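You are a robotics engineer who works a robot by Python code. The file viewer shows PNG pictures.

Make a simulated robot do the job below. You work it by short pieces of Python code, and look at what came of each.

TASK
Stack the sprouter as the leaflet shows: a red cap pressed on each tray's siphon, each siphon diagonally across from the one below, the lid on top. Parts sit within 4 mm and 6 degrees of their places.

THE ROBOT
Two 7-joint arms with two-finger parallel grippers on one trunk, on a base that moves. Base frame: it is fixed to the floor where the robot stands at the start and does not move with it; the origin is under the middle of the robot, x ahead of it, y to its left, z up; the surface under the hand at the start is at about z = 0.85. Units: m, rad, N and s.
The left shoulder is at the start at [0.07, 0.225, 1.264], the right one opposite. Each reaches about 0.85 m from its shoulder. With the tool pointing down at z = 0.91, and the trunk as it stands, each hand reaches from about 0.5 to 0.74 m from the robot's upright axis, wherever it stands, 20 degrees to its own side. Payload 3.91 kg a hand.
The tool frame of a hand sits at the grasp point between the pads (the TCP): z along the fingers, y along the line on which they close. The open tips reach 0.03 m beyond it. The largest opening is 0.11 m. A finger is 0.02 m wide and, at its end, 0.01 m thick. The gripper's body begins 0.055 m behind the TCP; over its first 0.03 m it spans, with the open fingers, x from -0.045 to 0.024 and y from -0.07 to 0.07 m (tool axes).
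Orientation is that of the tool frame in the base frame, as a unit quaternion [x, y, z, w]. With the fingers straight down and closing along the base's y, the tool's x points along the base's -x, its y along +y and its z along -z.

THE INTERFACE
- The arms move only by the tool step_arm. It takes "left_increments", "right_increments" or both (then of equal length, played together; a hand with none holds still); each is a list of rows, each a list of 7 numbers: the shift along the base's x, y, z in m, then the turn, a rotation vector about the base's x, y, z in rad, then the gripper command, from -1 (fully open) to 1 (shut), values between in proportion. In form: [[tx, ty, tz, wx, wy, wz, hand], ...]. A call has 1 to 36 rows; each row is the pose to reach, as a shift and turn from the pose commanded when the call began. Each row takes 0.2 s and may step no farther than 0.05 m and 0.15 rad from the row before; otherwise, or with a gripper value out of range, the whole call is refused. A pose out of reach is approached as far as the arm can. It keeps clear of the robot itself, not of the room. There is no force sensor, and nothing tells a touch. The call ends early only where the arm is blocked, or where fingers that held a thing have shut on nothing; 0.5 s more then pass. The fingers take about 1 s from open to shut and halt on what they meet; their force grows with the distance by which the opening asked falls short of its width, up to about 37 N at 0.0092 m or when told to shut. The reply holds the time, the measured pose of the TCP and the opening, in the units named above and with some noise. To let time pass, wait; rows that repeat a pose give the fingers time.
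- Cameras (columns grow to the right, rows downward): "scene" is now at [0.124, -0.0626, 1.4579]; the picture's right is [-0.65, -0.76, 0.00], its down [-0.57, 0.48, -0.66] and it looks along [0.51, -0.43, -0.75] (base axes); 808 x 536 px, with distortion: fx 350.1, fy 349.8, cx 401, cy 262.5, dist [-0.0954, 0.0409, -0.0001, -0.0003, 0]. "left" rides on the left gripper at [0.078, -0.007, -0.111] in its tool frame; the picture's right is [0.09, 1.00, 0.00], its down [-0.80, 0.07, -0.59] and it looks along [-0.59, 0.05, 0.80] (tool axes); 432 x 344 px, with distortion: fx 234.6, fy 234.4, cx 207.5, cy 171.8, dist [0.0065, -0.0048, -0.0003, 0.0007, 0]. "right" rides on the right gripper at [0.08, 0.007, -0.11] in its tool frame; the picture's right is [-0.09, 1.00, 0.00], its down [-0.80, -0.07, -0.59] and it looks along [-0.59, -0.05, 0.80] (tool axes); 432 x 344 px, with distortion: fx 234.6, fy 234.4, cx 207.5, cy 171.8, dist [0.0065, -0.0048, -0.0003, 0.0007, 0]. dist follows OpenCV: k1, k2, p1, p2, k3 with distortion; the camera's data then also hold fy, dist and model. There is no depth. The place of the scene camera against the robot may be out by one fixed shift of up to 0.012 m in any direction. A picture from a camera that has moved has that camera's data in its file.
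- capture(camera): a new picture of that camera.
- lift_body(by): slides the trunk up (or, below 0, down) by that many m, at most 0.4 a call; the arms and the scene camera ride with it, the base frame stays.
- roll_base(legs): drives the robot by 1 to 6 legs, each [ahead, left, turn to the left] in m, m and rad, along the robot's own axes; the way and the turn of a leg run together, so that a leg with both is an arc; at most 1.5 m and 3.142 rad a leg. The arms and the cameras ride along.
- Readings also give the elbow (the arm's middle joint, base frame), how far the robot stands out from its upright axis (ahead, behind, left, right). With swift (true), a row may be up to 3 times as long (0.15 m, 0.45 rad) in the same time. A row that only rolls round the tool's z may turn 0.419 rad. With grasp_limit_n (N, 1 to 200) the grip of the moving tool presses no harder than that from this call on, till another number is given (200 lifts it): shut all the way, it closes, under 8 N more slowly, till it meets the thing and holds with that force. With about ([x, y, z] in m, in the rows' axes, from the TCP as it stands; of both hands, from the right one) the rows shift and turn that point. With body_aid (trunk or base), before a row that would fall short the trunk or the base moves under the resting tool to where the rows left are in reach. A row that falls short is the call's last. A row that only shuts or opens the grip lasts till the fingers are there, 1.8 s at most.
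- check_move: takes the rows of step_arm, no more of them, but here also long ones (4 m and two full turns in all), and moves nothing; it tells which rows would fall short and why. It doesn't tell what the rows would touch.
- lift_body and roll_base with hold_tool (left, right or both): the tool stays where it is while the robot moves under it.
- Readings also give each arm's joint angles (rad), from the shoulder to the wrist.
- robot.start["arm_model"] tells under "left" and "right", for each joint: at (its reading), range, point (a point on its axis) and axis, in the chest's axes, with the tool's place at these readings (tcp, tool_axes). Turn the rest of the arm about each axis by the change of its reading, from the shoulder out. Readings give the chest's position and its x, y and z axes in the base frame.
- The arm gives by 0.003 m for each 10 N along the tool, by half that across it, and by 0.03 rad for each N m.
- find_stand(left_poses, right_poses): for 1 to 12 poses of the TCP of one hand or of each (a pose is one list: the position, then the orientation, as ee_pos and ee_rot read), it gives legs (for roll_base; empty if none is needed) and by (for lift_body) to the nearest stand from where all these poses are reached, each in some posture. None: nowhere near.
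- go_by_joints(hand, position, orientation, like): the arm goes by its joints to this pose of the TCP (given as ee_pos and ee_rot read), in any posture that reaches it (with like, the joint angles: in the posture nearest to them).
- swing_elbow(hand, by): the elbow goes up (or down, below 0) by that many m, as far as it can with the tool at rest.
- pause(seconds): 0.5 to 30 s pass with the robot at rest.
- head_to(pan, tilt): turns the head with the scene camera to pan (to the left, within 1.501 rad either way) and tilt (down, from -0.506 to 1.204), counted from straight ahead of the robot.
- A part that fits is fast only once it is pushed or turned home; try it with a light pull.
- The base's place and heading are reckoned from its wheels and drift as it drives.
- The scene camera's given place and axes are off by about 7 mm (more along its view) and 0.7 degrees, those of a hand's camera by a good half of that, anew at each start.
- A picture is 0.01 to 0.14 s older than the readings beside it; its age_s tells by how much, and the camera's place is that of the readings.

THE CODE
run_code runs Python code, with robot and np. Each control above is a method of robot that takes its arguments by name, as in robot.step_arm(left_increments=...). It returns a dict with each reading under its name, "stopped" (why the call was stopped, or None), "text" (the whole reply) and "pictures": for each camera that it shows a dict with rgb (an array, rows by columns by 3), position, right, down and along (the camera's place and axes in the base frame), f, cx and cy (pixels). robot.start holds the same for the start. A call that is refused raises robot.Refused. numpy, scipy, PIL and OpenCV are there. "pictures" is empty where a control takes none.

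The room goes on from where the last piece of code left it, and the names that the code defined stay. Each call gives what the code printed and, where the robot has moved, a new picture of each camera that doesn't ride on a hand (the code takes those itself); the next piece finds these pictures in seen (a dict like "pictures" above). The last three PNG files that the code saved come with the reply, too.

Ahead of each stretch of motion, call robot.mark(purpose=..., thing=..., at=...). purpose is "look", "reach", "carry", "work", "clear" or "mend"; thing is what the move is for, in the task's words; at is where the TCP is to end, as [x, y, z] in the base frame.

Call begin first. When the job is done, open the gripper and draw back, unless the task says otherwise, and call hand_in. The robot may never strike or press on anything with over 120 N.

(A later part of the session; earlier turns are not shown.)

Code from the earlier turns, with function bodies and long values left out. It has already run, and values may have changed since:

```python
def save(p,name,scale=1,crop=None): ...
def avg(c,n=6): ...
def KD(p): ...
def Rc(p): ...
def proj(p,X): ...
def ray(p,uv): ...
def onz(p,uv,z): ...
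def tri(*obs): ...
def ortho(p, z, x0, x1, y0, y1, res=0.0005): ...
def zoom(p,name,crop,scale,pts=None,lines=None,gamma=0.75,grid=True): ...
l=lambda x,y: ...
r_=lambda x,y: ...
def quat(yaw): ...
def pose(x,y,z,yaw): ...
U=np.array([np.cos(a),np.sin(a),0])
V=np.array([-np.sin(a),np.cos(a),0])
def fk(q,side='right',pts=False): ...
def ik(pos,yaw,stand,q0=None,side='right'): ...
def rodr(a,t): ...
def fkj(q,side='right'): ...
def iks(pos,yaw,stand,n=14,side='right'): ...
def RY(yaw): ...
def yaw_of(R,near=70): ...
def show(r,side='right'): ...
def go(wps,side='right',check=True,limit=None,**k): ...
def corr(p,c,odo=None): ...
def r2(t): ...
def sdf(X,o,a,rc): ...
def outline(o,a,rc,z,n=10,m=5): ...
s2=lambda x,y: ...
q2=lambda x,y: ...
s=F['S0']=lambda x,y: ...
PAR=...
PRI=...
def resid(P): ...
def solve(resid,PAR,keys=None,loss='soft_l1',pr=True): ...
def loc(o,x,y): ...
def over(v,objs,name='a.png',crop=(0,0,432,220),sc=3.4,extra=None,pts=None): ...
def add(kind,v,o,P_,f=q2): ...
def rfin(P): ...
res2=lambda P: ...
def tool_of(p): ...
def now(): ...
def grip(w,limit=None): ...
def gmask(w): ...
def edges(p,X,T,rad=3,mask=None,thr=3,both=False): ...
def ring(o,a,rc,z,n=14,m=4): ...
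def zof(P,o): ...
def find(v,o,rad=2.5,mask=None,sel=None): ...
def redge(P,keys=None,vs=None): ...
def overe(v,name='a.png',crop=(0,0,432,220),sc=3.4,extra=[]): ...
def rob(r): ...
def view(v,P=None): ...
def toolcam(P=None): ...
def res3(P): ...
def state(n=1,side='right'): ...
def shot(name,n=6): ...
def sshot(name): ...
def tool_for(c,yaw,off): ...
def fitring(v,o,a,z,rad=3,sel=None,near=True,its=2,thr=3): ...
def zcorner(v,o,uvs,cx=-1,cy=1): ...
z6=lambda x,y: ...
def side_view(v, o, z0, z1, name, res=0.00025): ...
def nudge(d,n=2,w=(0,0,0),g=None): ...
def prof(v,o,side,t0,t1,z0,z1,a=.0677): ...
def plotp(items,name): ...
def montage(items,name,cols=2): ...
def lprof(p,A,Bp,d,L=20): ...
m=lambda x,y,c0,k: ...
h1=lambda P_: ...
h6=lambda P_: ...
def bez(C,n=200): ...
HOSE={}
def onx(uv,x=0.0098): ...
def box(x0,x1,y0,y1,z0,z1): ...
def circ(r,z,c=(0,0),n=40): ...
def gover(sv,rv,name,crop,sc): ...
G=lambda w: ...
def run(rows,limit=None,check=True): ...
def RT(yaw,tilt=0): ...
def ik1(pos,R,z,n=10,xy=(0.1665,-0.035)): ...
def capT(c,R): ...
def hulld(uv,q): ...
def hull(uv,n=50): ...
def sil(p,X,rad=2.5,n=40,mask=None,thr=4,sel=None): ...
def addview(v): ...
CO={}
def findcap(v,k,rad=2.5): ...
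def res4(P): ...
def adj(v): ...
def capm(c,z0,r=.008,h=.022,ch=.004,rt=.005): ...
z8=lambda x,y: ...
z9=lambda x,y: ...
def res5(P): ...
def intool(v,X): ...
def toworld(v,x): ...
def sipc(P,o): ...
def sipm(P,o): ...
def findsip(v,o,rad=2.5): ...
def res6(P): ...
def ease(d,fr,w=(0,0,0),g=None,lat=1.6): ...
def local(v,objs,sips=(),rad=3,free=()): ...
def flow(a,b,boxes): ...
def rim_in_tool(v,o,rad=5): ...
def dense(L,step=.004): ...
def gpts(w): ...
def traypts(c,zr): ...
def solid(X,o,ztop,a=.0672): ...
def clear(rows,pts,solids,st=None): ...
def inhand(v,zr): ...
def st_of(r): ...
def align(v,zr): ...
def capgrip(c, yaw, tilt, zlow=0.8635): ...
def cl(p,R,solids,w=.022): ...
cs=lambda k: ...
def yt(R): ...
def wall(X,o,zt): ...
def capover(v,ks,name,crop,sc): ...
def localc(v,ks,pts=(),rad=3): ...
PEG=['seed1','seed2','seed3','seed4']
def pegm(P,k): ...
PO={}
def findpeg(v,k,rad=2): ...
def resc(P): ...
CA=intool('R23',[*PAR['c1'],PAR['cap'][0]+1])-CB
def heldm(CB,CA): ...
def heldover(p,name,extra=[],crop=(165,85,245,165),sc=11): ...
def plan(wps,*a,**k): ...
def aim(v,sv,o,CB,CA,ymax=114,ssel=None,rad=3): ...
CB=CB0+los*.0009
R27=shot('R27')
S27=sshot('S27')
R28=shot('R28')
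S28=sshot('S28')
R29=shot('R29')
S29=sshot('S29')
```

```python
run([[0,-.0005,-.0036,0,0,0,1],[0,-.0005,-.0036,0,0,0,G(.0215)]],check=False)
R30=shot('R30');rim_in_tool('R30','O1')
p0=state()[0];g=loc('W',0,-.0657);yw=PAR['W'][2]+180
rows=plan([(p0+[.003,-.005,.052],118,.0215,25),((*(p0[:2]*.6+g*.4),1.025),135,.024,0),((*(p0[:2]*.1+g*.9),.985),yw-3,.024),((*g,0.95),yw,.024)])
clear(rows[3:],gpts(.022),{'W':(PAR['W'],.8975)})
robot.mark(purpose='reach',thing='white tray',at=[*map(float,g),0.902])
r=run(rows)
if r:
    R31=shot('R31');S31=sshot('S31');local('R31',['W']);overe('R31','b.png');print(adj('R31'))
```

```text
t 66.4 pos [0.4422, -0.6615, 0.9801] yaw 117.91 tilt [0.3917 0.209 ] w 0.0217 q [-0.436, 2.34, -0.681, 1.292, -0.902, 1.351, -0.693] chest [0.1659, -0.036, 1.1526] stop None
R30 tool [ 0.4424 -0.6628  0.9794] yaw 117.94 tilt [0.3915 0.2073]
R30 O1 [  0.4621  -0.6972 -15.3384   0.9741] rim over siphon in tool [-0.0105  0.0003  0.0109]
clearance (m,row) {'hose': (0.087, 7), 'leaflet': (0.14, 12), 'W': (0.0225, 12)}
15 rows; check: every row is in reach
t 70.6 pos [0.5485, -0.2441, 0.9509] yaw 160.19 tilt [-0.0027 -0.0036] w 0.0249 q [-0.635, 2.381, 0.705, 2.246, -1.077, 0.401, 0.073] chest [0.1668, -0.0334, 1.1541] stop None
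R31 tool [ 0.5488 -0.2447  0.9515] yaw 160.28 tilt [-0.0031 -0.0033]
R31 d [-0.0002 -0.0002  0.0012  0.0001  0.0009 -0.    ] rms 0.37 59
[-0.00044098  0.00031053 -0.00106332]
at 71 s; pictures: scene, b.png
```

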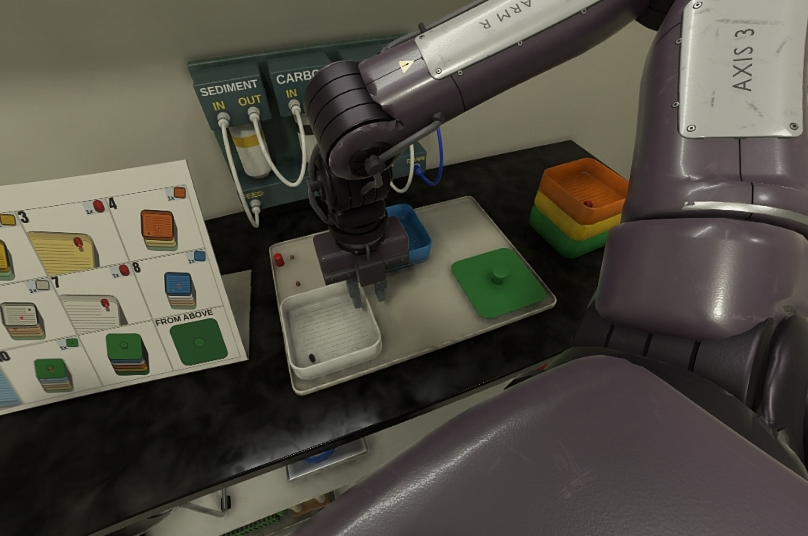

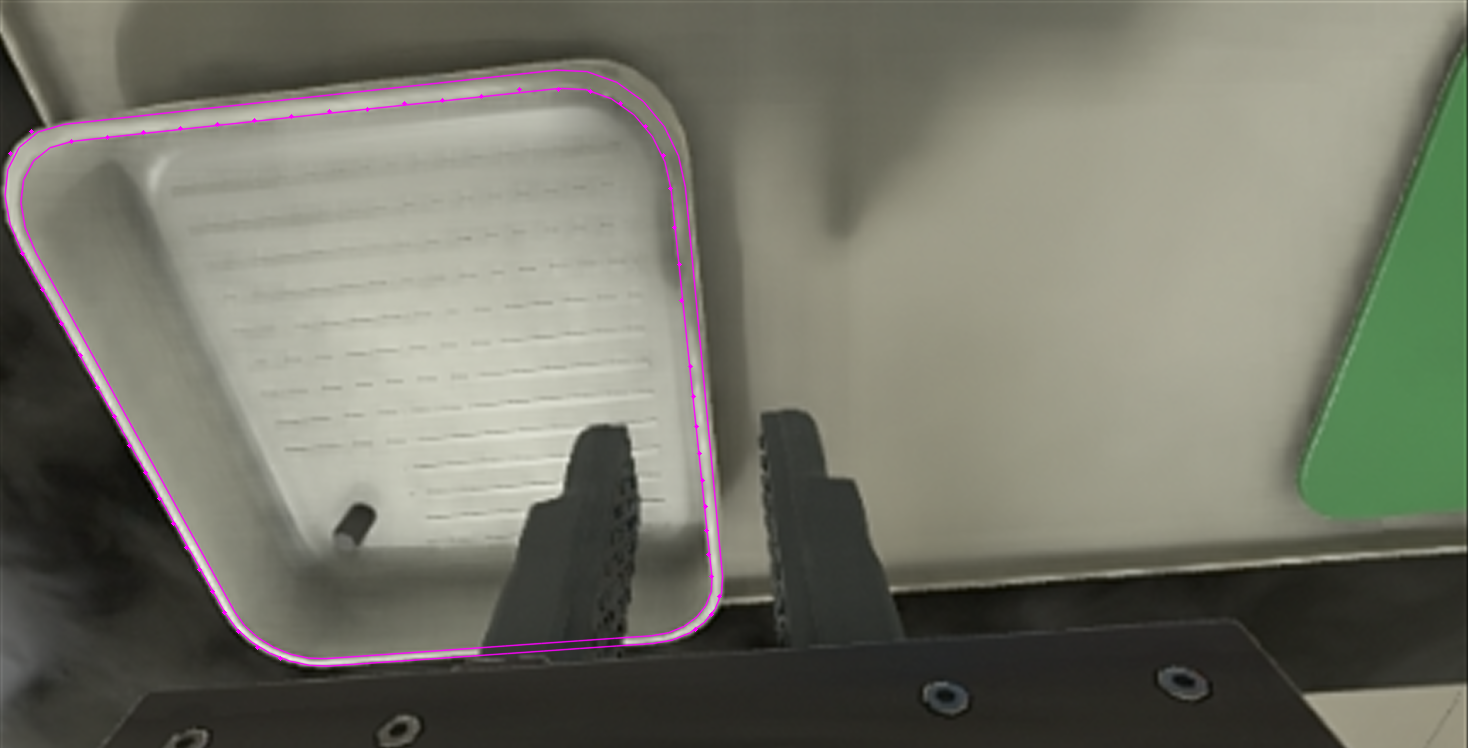

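```python
t=g-adj('R31')[:2]
r=run(plan([((*t,0.903),yw,.02)],acc=.01));st=state();r=grip(0.0);R32=shot('R32')
zr=R32['tp'][2]+adj('R31')[2]*.5-.8973;IH,A=inhand('R32',zr);zoom(R32,'a.png',(0,0,432,220),3.4,pts=A[1])
PAR['O1']=np.array([.4621,-.6965,-15.6]);PAR['zO1']=np.array([.9739])
p0=st[0];yb=-15.6;t=tool_for(PAR['O1'],yb,IH);zh=.9739+.038+zr+.013
path=[(p0+[0,0,.065],yw,0),(p0+[0,0,.14]-.015*U-.19*V,62,0),((*t,p0[2]+.148),yb,0),((*t,zh),yb,0)]
rows=plan(path,st=st,blend=.04);clear(rows,np.r_[gpts(.003),traypts(IH,zr)],{'U':(PAR['U'],.8975),'knob':(PAR['D'],.89,.015),'O1':(PAR['O1'],.974),'c4':cs('c4')});run(rows,check='only')
```

```text
5 rows; check: every row is in reach
t 72.1 pos [0.5496, -0.2439, 0.9024] yaw 160.30 tilt [0.0082 0.0006] w 0.0218 q [-0.757, 2.396, 0.649, 2.227, -0.988, 0.276, 0.065] chest [0.167, -0.0333, 1.1541] stop None
t 72.8 pos [0.5505, -0.2437, 0.9015] yaw 160.42 tilt [0.0063 0.001 ] w 0.0028 q [-0.759, 2.398, 0.649, 2.225, -0.988, 0.276, 0.065] chest [0.167, -0.0334, 1.1541] stop None
R32 tool [ 0.5502 -0.2451  0.9018] yaw 160.41 tilt [0.0064 0.0028]
 fit [  0.5717  -0.1829 160.3474] n 29 med mm 0.05
in hand [-0.0006 -0.0658  0.004 ] -0.07
clearance (m,row) {'hose': (0.0398, 12), 'leaflet': (0.0627, 2), 'U': (0.0438, 5), 'knob': (0.0911, 13), 'O1': (0.0079, 27), 'c4': (0.0491, 1)}
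27 rows; check: every row is in reach
at 73 s; pictures: scene, a.png
```

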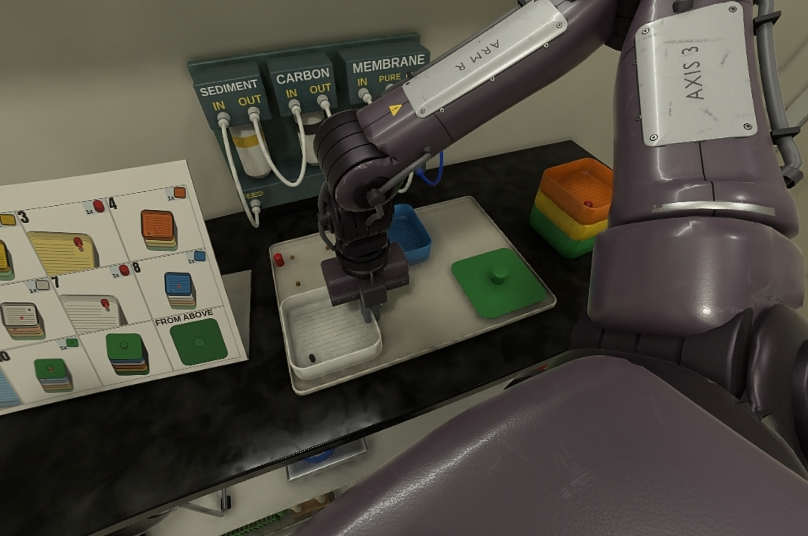

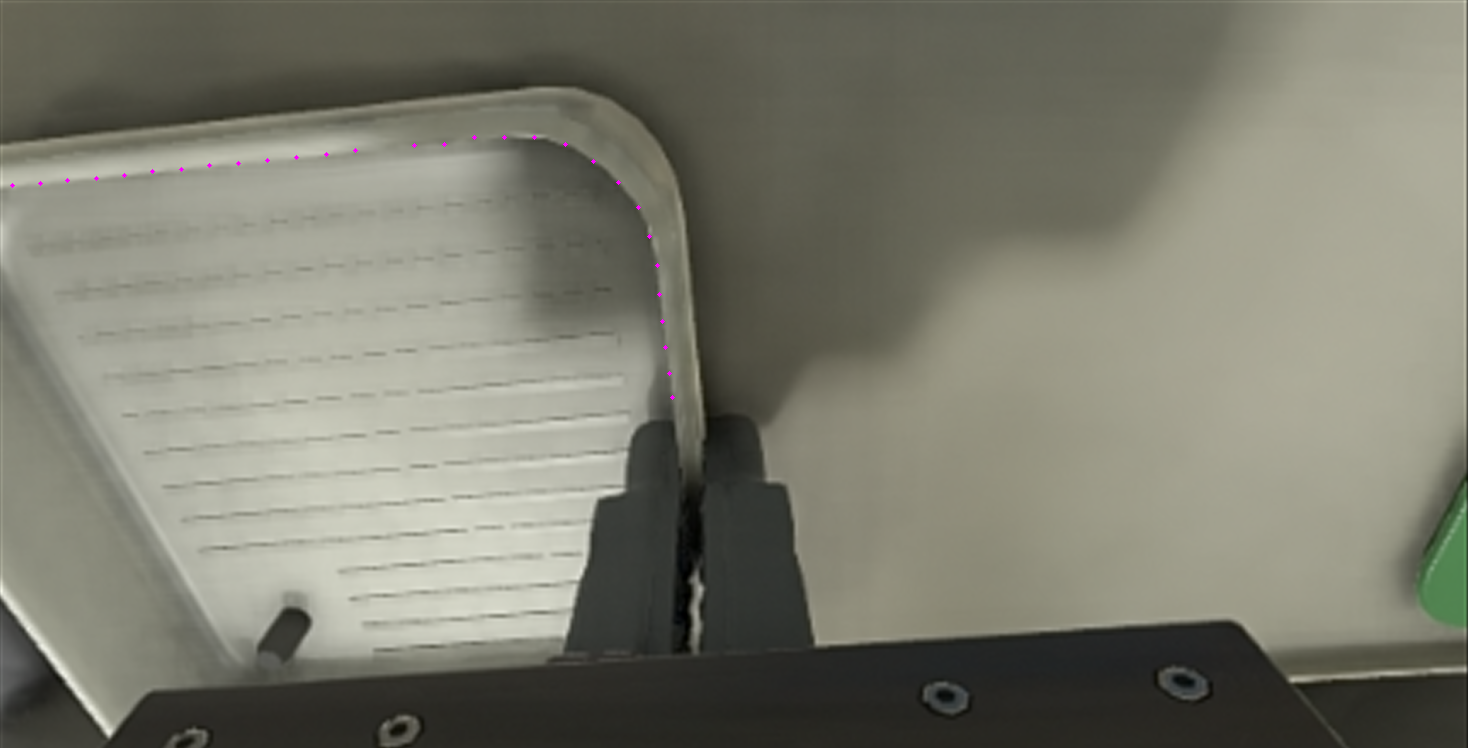

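```python
robot.mark(purpose='carry',thing='white tray',at=[*map(float,t),float(zh-.013)])
r=run(rows)
R33=shot('R33');S33=sshot('S33');off,zrim=align('R33',zr);zoom(S33,'b.png',(515,100,675,265),6)
```

```text
27 rows; check: every row is in reach
t 79.4 pos [0.4786, -0.632, 1.027] yaw -15.51 tilt [0.0023 0.0017] w 0.0024 q [0.183, 2.286, -0.531, 1.656, -1.211, 0.675, 1.789] chest [0.1653, -0.0351, 1.1527] stop None
R33 tool [ 0.479  -0.6318  1.0272] yaw -15.45 tilt [0.0019 0.0012]
 fit [  0.4622  -0.6952 -15.4632] n 30 med mm 0.06
in hand [-0.0006 -0.0656  0.004 ] -0.02
 fit [  0.4619  -0.6954 -15.5276] n 37 med mm 0.06
 fit [  0.4612  -0.6963 -15.7162] n 54 med mm 0.11
base - tray wall foot [-0.0007 -0.0009 -0.1886]  base - rim [-0.001  -0.0012 -0.253 ] rim z 1.0231
at 79 s; pictures: scene, a.png, b.png
```

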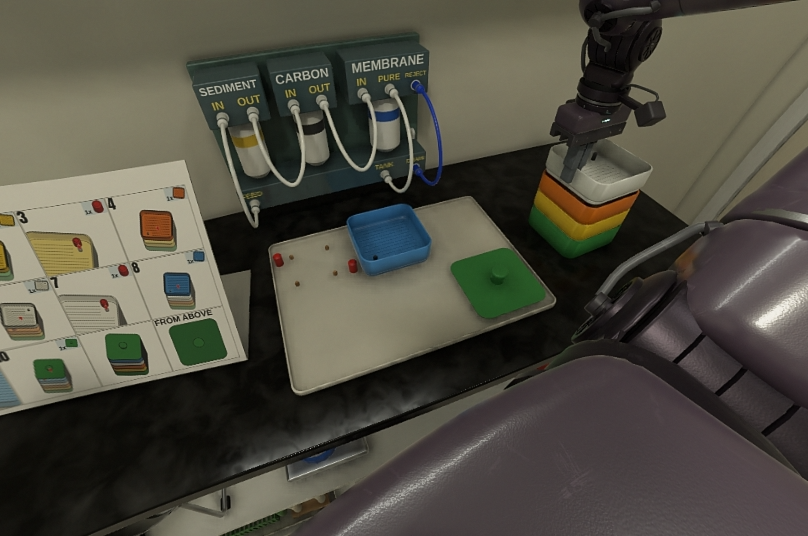

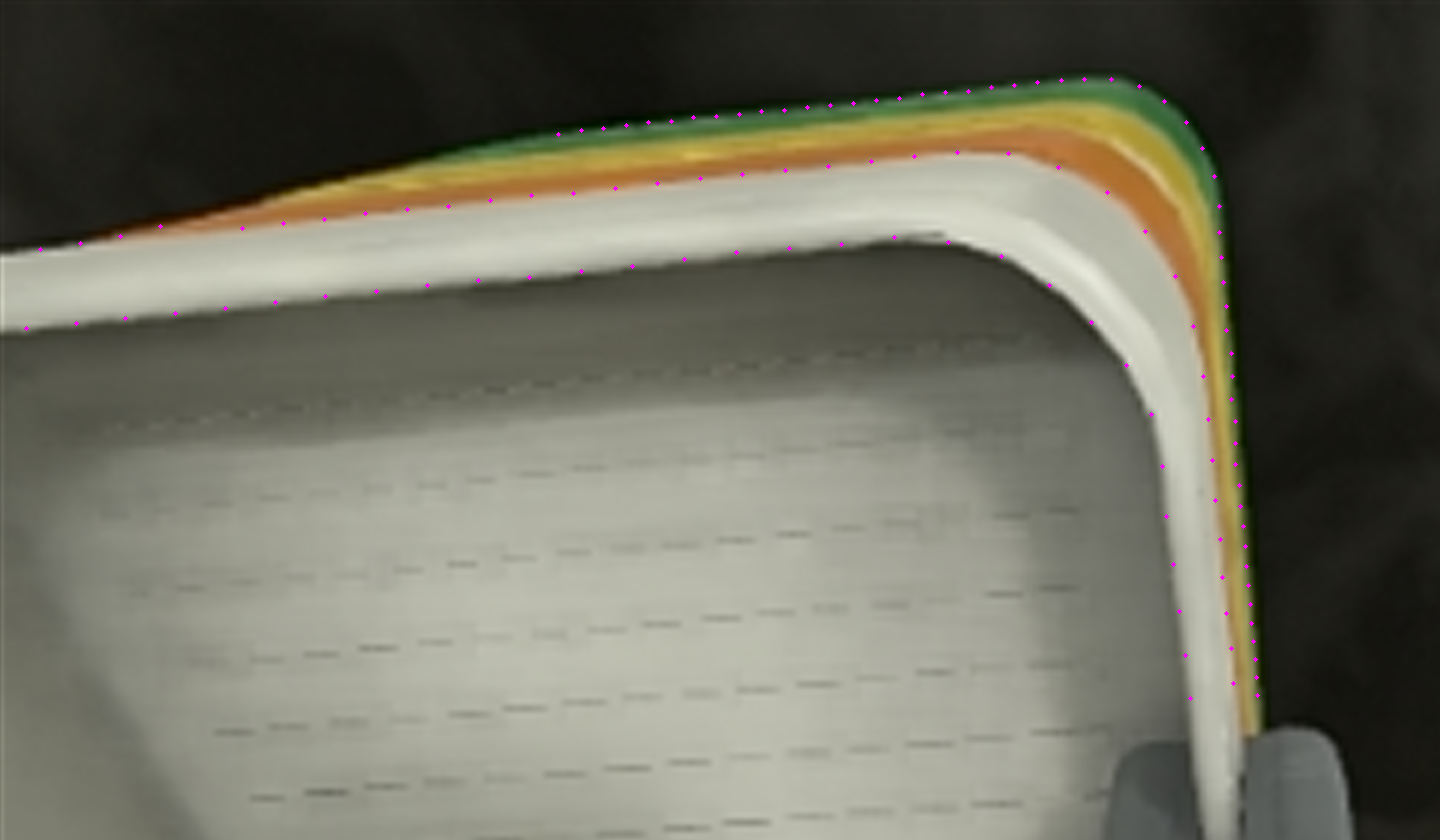

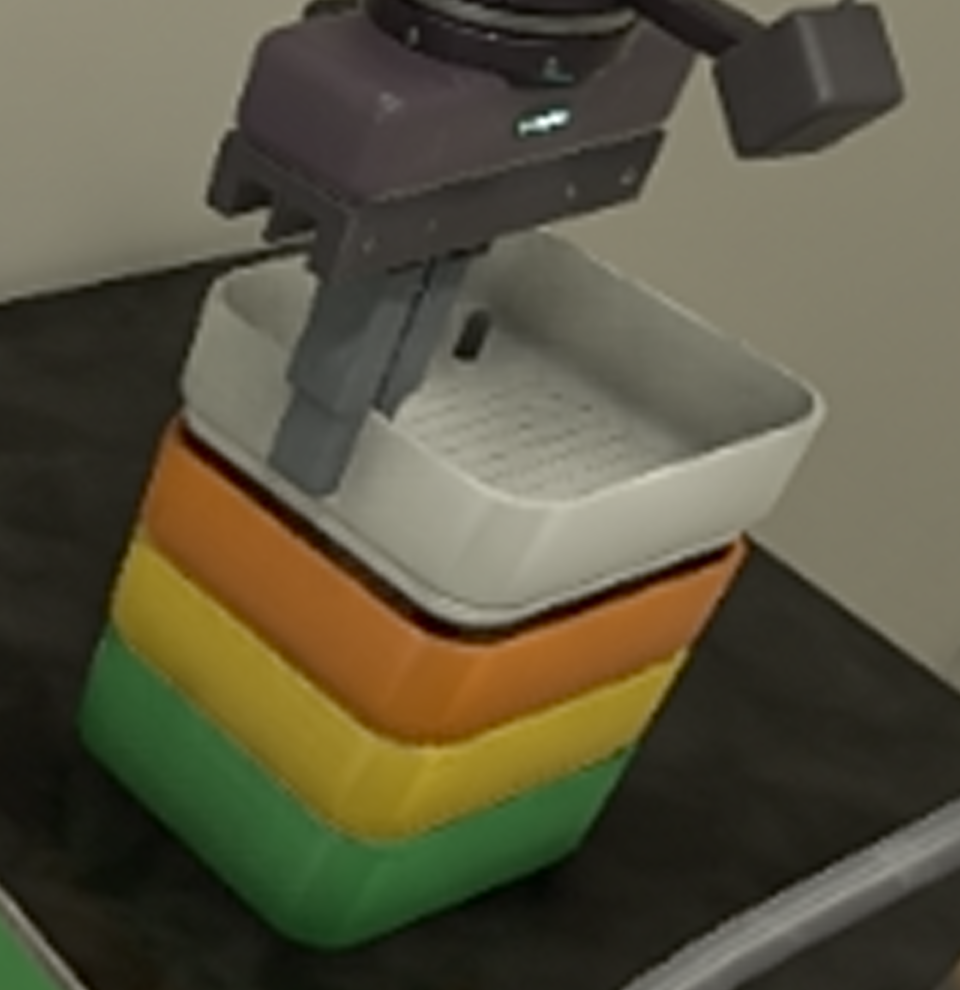

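```python
ease([-.0004,-.001,-.0135],[.25,.55,.82,1],w=(-.001,-.001,-.002),lat=3)
R34=shot('R34');S34=sshot('S34');off,zrim=align('R34',zr);zoom(S34,'b.png',(515,100,675,265),6)
B=PAR['B'];plotp([(v+' left',prof(v,B,90,.02,.046,.92,1.035,.0672)) for v in('S33','S34')]+[(v+' corner',prof(v,B,135,-.004,.004,.92,1.035,.0457*1.4142+.0215)) for v in('S33','S34')]+[(v+' front',prof(v,B,180,-.04,.04,.92,1.035,.0672)) for v in('S33','S34')],'c.png')
```

```text
4 rows; check: every row is in reach
t 80.5 pos [0.4792, -0.6318, 1.0181] yaw -15.40 tilt [-0.0045 -0.0034] w 0.0024 q [0.197, 2.264, -0.55, 1.669, -1.194, 0.642, 1.803] chest [0.165, -0.0347, 1.1528] stop None
R34 tool [ 0.4787 -0.6329  1.017 ] yaw -15.38 tilt [-0.0024 -0.0038]
 fit [  0.4619  -0.6962 -15.3827] n 30 med mm 0.05
in hand [-0.0006 -0.0655  0.004 ] -0.0
 fit [  0.4618  -0.6966 -15.4393] n 37 med mm 0.06
 fit [  0.4616  -0.6968 -15.6364] n 53 med mm 0.11
base - tray wall foot [-0.0002 -0.0002 -0.1972]  base - rim [-0.0003 -0.0006 -0.2538] rim z 1.0131
at 81 s; pictures: scene, a.png, b.png, c.png
```

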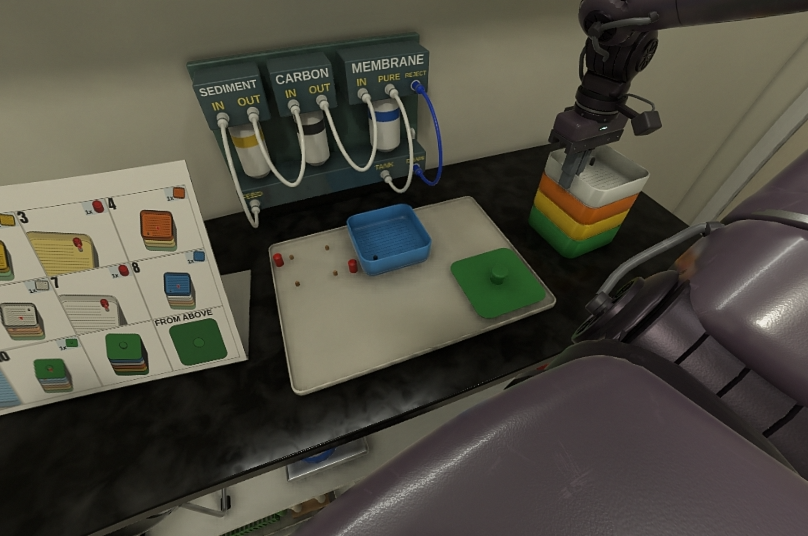

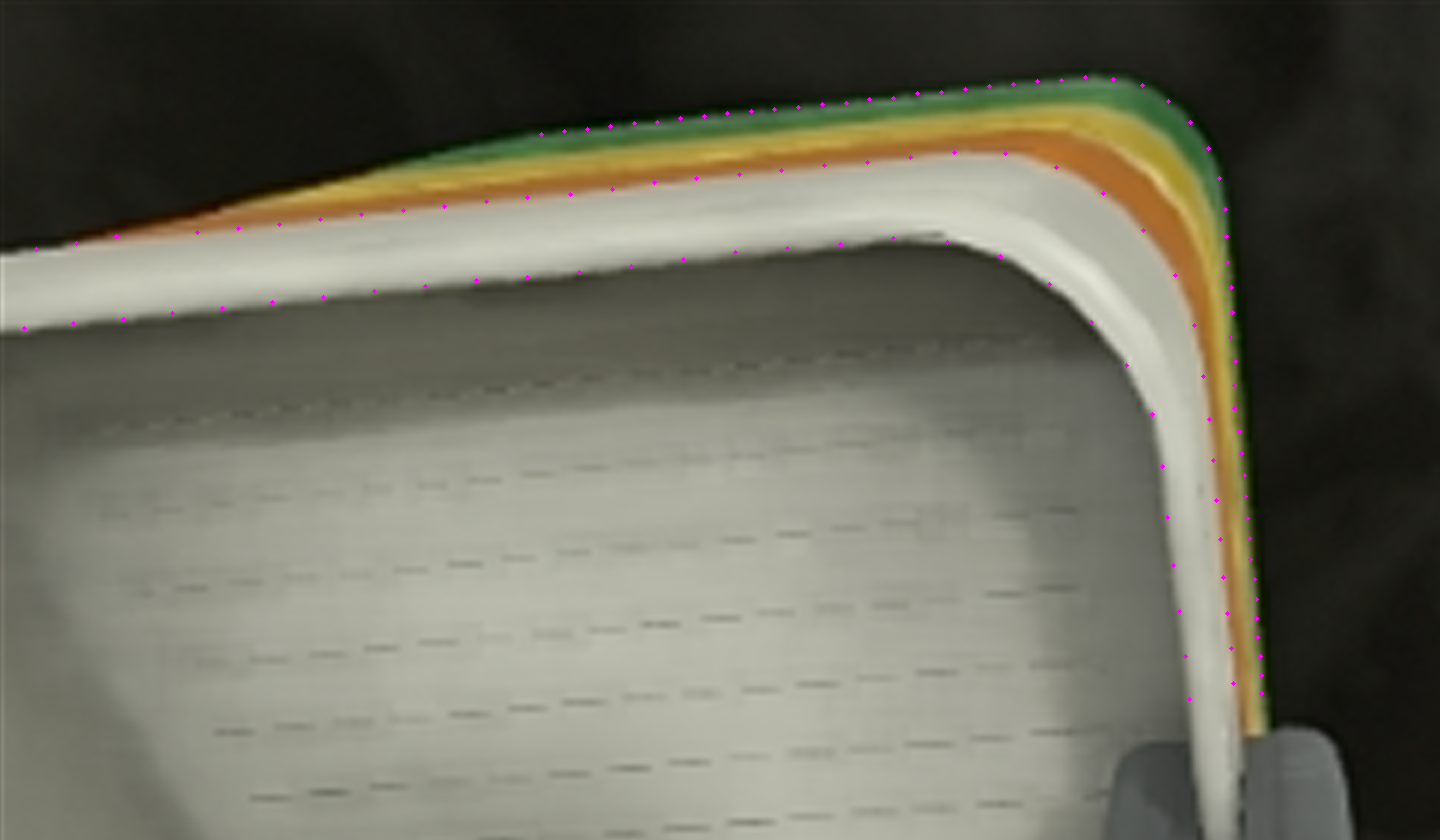

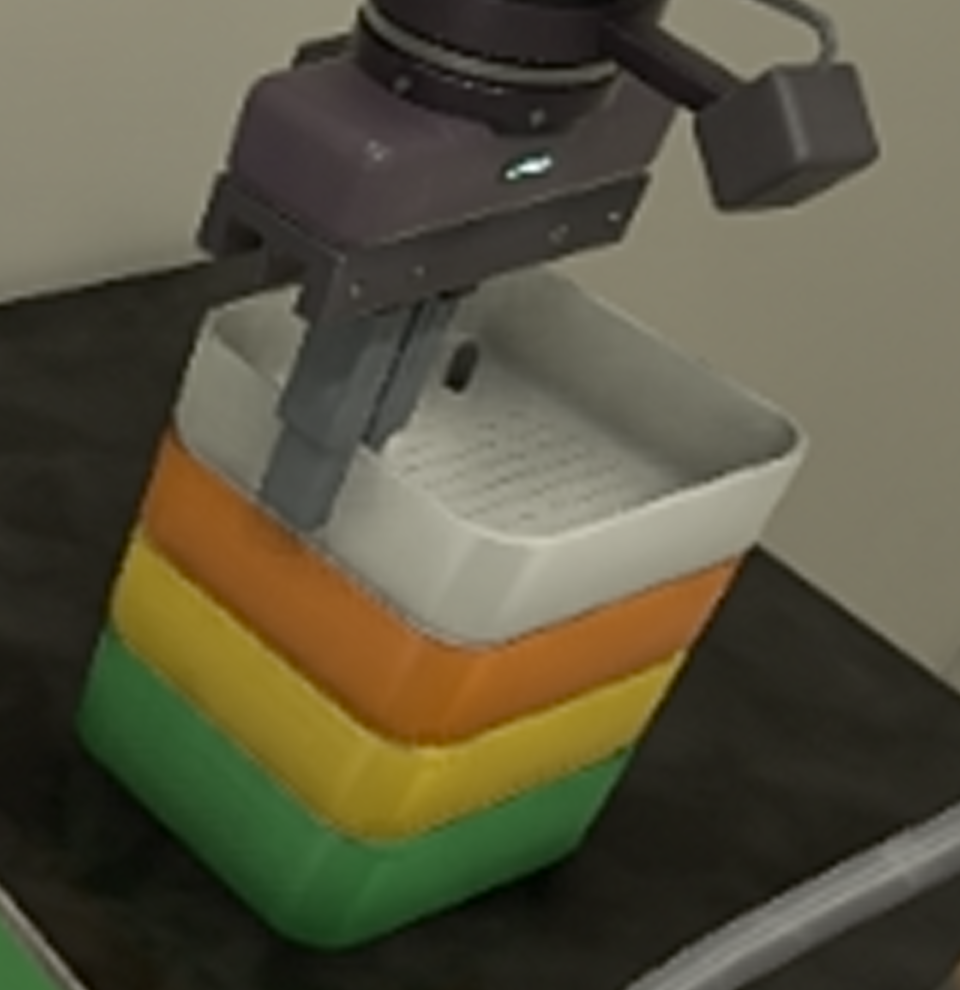

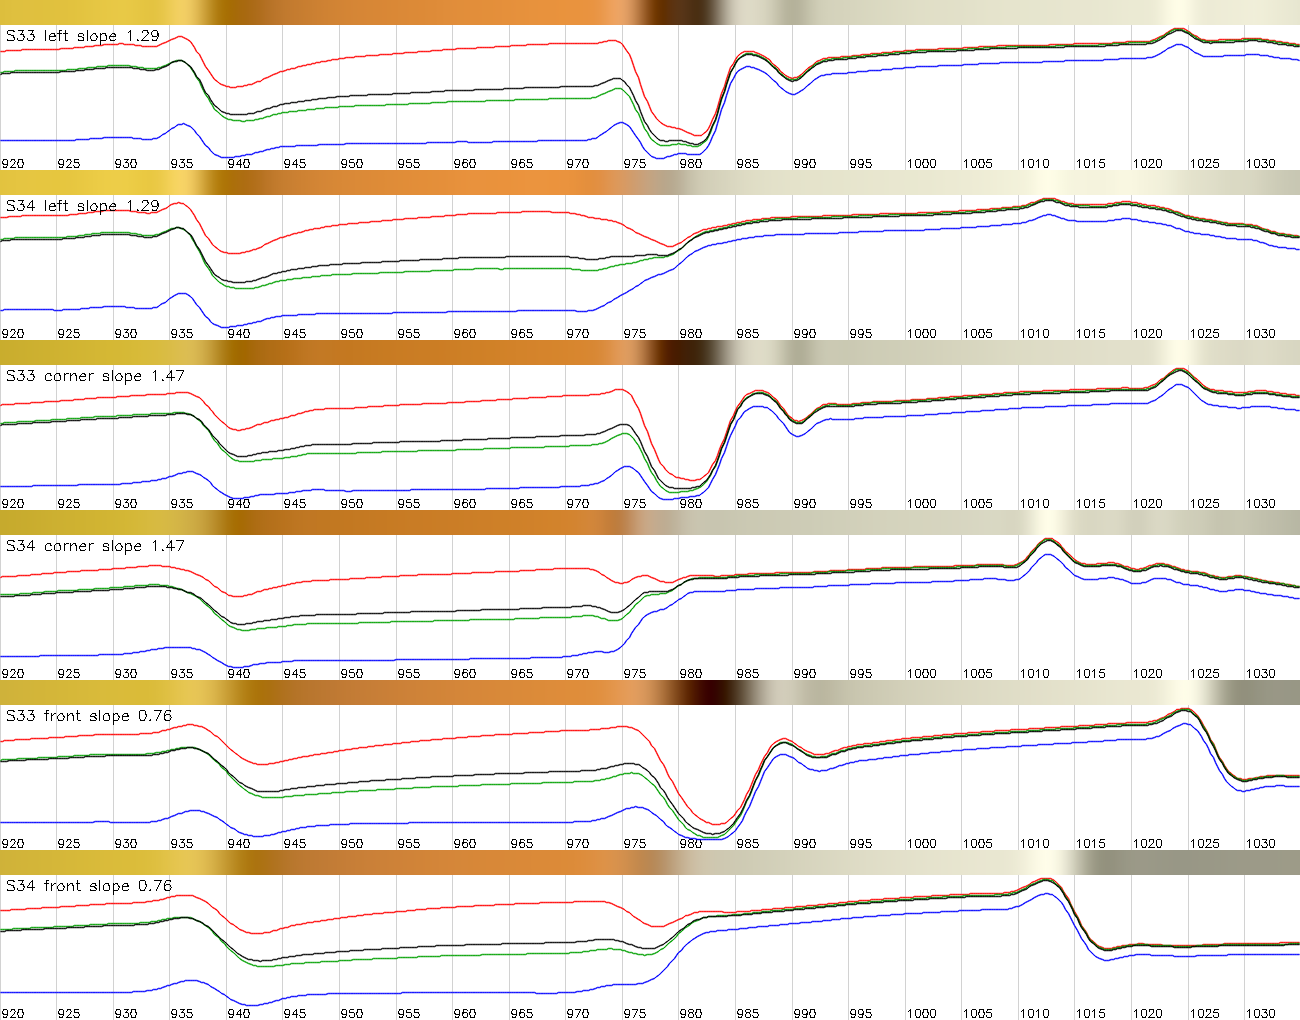

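```python
PAR['W1']=np.array([.4620,-.6963,-15.4]);PAR['zW1']=np.array([1.012])
p0=state()[0];TL=38;pg,Rg=capgrip(PAR['c2'],13,TL,.8595);ph=pg-Rg.apply([0,0,.04])
SOL={'U':(PAR['U'],.8975),'c4':cs('c4'),'floor':(np.array([.6,-.3,0]),.8635,.1)}
print(cl(pg,Rg,SOL),cl(pg+[0,0,.01],Rg,SOL))
path=[((p0[0],p0[1],1.07),-15.4,.02),(ph-.04*U-.06*V+[0,0,.075],13,.024,30),(ph,13,.024,TL)]
rows=plan(path);clear(rows,gpts(.024),{**SOL,'c2':cs('c2')});run(rows,check='only')
sw=sipc(PAR,'W1');pp,Rp=capgrip(sw,-55,TL,1.012-.0336+.004);X=pp+Rp.apply(gpts(.0215));print('wall',wall(X,PAR['W1'],1.012))
run(plan(path+[(pg,13,.02,TL),(ph+[0,0,.06]-.04*U-.04*V,13,.02,32),(pp+[.06,.16,.065],-30,.02,30),(pp+[0,0,.055],-55,.02,TL),(pp,-55,.02,TL)],v=.06,w=.2,acc=.05),check='only')
p=view('S34');zoom(S34,'a.png',(190,60,460,260),5,lines=[proj(p,h) for h in HOSE.values()])
```

```text
{'hose': np.float64(0.019804770294782264), 'leaflet': np.float64(0.03720690221696915), 'U': np.float64(0.052460581475083264), 'c4': np.float64(0.058071138533759954), 'floor': np.float64(0.03837753630572294)} {'hose': np.float64(0.017084227241488097), 'leaflet': np.float64(0.03671582058954484), 'U': np.float64(0.05687459202254613), 'c4': np.float64(0.06499895183489006), 'floor': np.float64(0.048377536305722946)}
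clearance (m,row) {'hose': (0.0271, 15), 'leaflet': (0.0505, 17), 'U': (0.0619, 17), 'c4': (0.072, 17), 'floor': (0.0473, 16), 'c2': (0.0265, 17)}
17 rows; check: every row is in reach
wall 0.004757219418314895
24 rows; check: every row is in reach
at 81 s; pictures: scene, a.png
```

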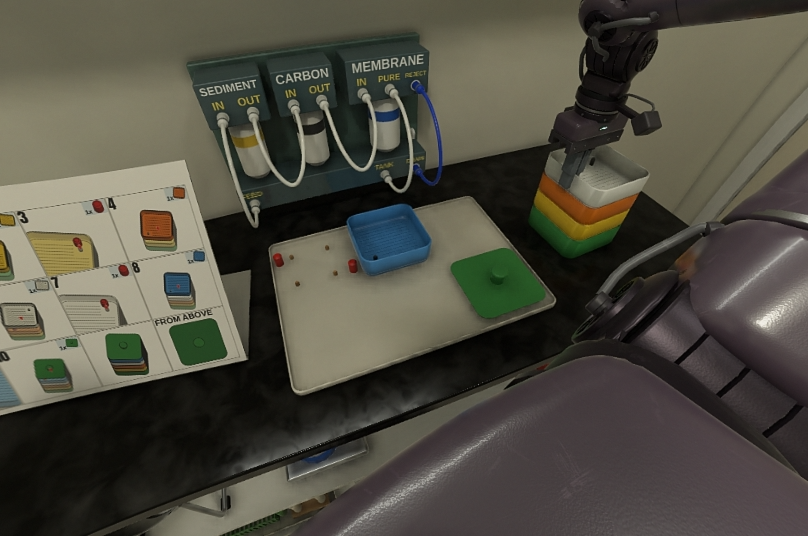

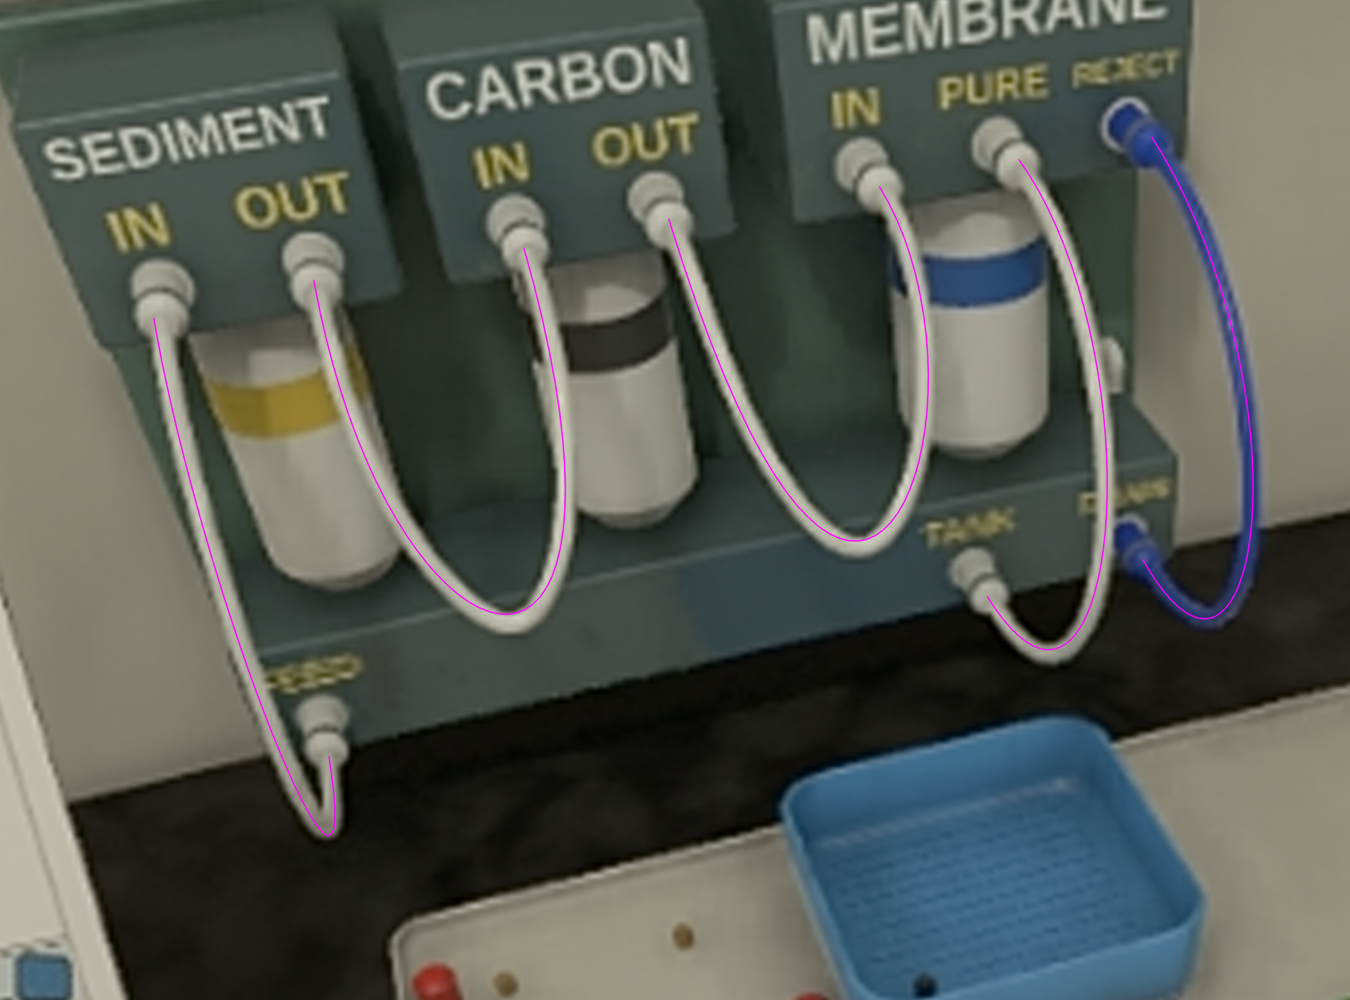

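```python
robot.mark(purpose='clear',thing='white tray',at=[float(p0[0]),float(p0[1]),1.07])
run([[0,0,.001,0,0,0,1],[0,0,.001,0,0,0,G(.019)]],check=False)
TL=39;Rg=RT(13,TL);pg=np.r_[PAR['c2'],.8663]-Rg.apply([.0055,0,.03]);ph=pg-Rg.apply([0,0,.035]);p0=state()[0];print(cl(pg,Rg,SOL))
rows=plan([((p0[0],p0[1],1.07),-15.4,.02),(ph-.05*U-.06*V+[0,0,.07],13,.023,31),(ph,13,.023,TL)]);clear(rows,gpts(.023),{**SOL,'c2':cs('c2')})
robot.mark(purpose='reach',thing='red cap',at=[*map(float,pg)])
run(rows);R35=shot('R35');S35=sshot('S35')
def locp(v,ks,caps,rad=3.5):
    addview(v)
    for it in range(2):
        for k in ks:findpeg(v,k,rad if it==0 else 1.5)
        for k in caps:findcap(v,k,rad if it==0 else 1.5)
        def f(P):
            p=view(v,P);return np.concatenate([P['d'+v]/PRI['d'+v]]+[.6*rob(hulld(proj(p,pegm(P,k)),PO[v,k])/.35) for k in ks if len(PO[v,k])]+[.6*rob(hulld(proj(p,capm(P[k],*P['cap'])),CO[v,k])/.35) for k in caps if len(CO[v,k])])
        S=solve(f,PAR,['d'+v],loss='linear',pr=False)
    print(v,PAR['d'+v].round(4),np.sqrt(np.mean(S.fun**2)).round(2),len(S.fun),'adj',adj(v).round(4))
zoom(R35,'a.png',(0,0,432,220),3.4);capover('R35',['c2'],'b.png',(130,70,290,180),8)
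```

```text
t 81.4 pos [0.4786, -0.633, 1.0145] yaw -15.51 tilt [0.0042 0.0014] w 0.0195 q [0.182, 2.262, -0.543, 1.66, -1.199, 0.651, 1.798] chest [0.1653, -0.0351, 1.1527] stop None
{'hose': np.float64(0.016269985790836713), 'leaflet': np.float64(0.03386823878320976), 'U': np.float64(0.055236311543562906), 'c4': np.float64(0.06245848875275613), 'floor': np.float64(0.03965730415703339)}
clearance (m,row) {'hose': (0.0266, 15), 'leaflet': (0.0493, 17), 'U': (0.0626, 17), 'c4': (0.0725, 17), 'floor': (0.0509, 16), 'c2': (0.0221, 17)}
17 rows; check: every row is in reach
t 86.1 pos [0.7319, -0.1985, 0.9218] yaw 12.90 tilt [ 0.1469 -0.6645] w 0.0227 q [-0.944, 2.447, 0.709, 2.0, -0.606, -0.305, 2.51] chest [0.1666, -0.0354, 1.1528] stop None
R35 tool [ 0.7307 -0.1981  0.9218] yaw 12.93 tilt [ 0.1472 -0.6646]
at 86 s; pictures: scene, a.png, b.png
```

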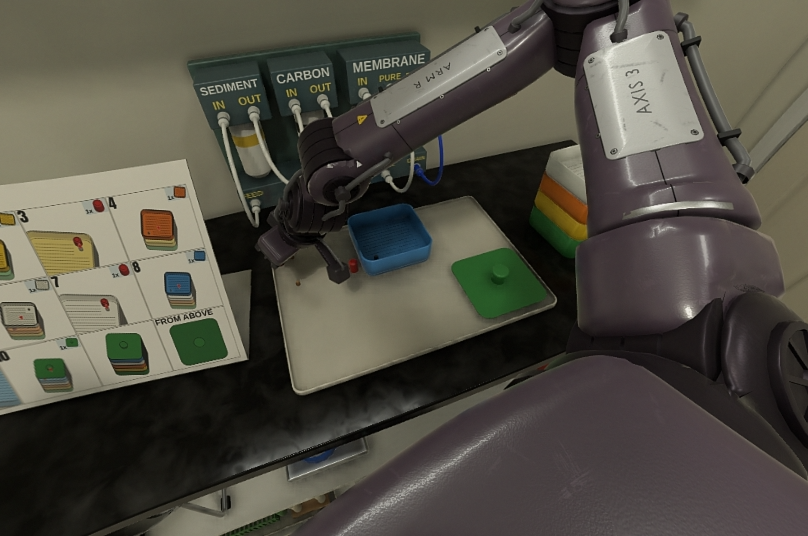

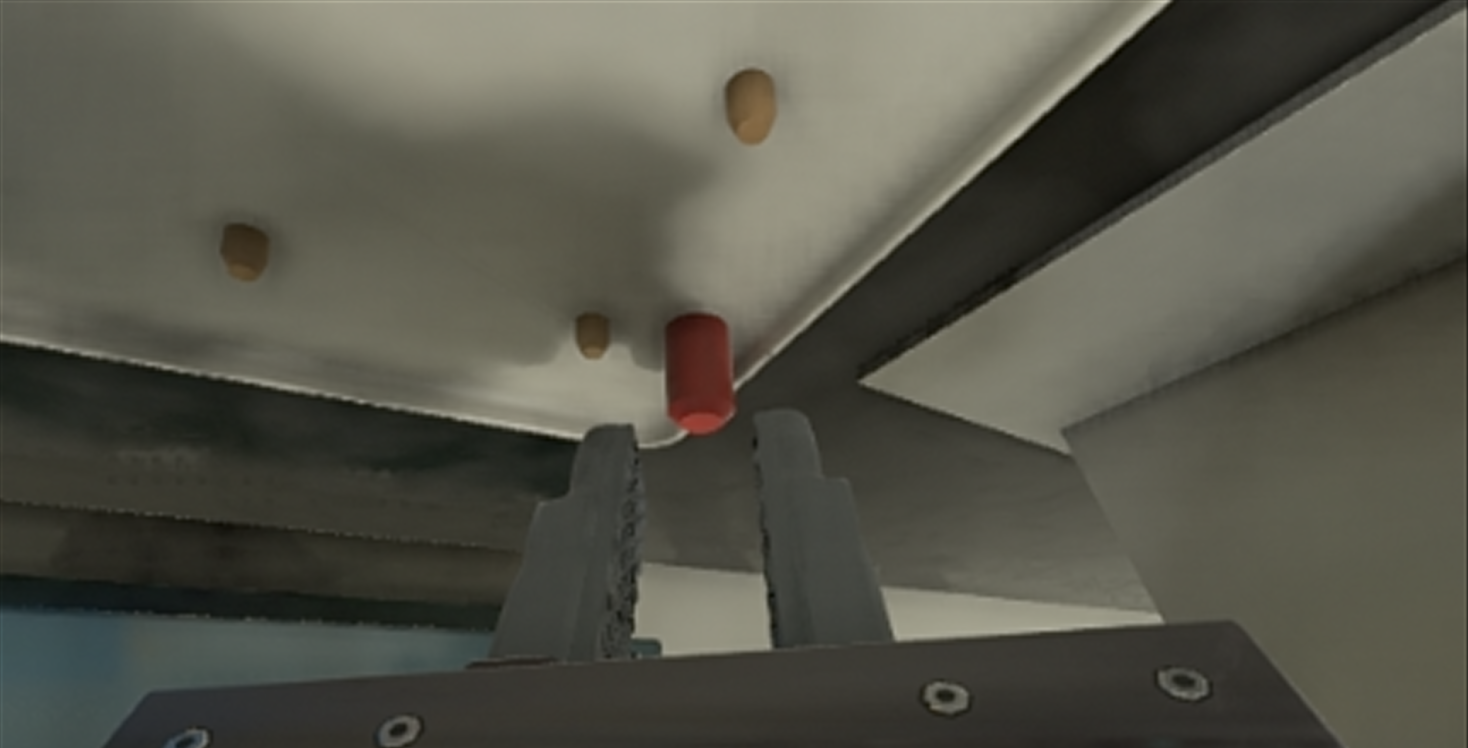

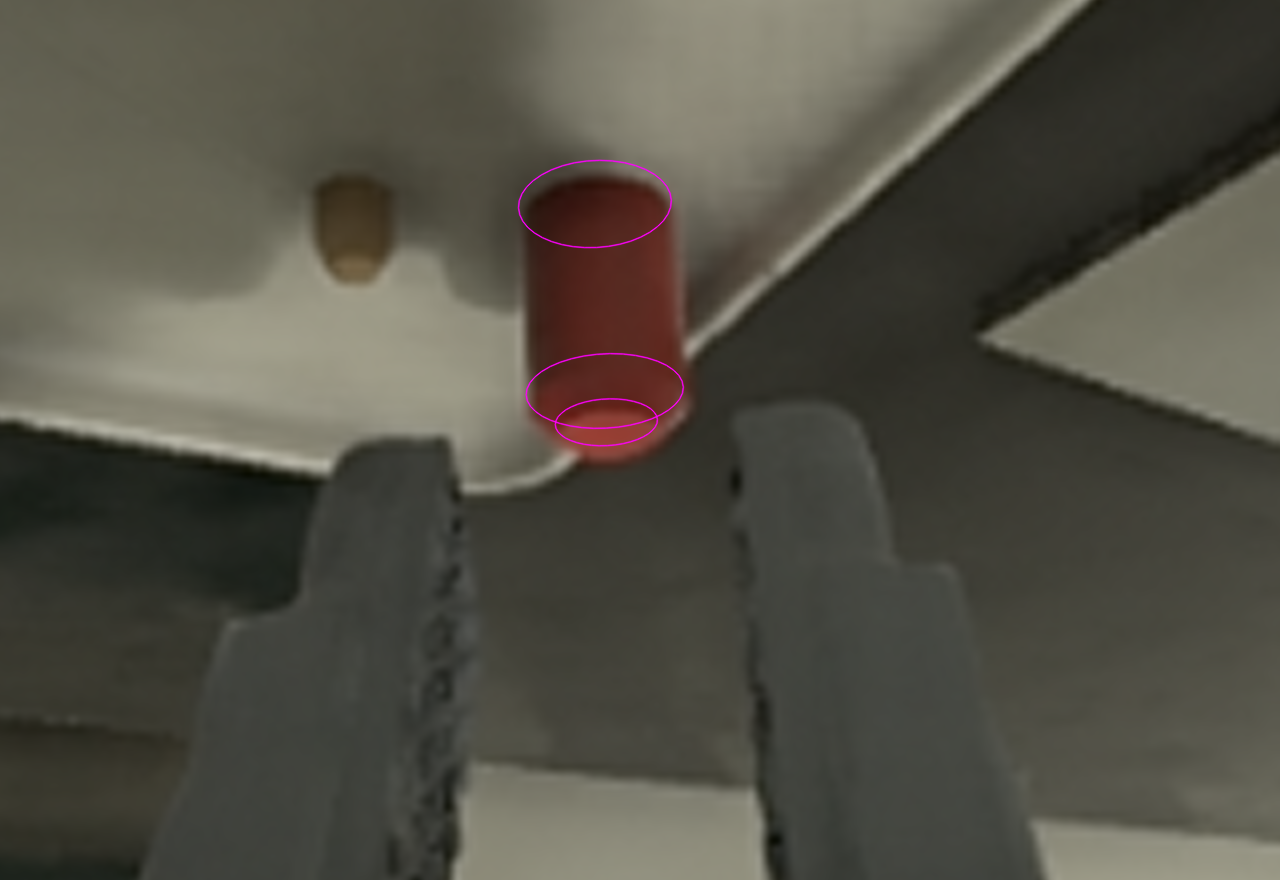

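```python
locp('R35',PEG[:3],['c2']);a_=adj('R35');assert np.abs(a_).max()<.003
run(plan([(pg-a_,13,.023,TL)],acc=.008,v=.02));R36=shot('R36');locp('R36',PEG[:3],['c2'],4.5)
print('cap axis at .8663, in tool',intool('R36',[*PAR['c2'],.8663]).round(4),'low corner z',toworld('R36',[.01,0,.03])[2].round(4))
zoom(R36,'a.png',(0,0,432,220),3.4,lines=[hull(proj(view('R36'),pegm(PAR,k))) for k in PEG[:3]]);capover('R36',['c2'],'b.png',(130,90,290,200),8)
```

```text
R35 [-0.0004 -0.0012 -0.0003  0.0009  0.     -0.0005] 0.42 118 adj [-0.0006 -0.0005 -0.0013]
5 rows; check: every row is in reach
t 87.6 pos [0.7532, -0.1921, 0.894] yaw 13.16 tilt [ 0.1574 -0.6699] w 0.0227 q [-1.042, 2.501, 0.703, 1.895, -0.525, -0.312, 2.468] chest [0.1668, -0.0353, 1.1528] stop None
R36 tool [ 0.7528 -0.1926  0.893 ] yaw 13.20 tilt [ 0.1578 -0.6697]
R36 [-0.001  -0.0001 -0.0007 -0.0001 -0.001  -0.0002] 0.43 105 adj [-0.0005 -0.0012 -0.    ]
cap axis at .8663, in tool [ 0.0055 -0.      0.03  ] low corner z 0.8634
at 88 s; pictures: scene, a.png, b.png
```

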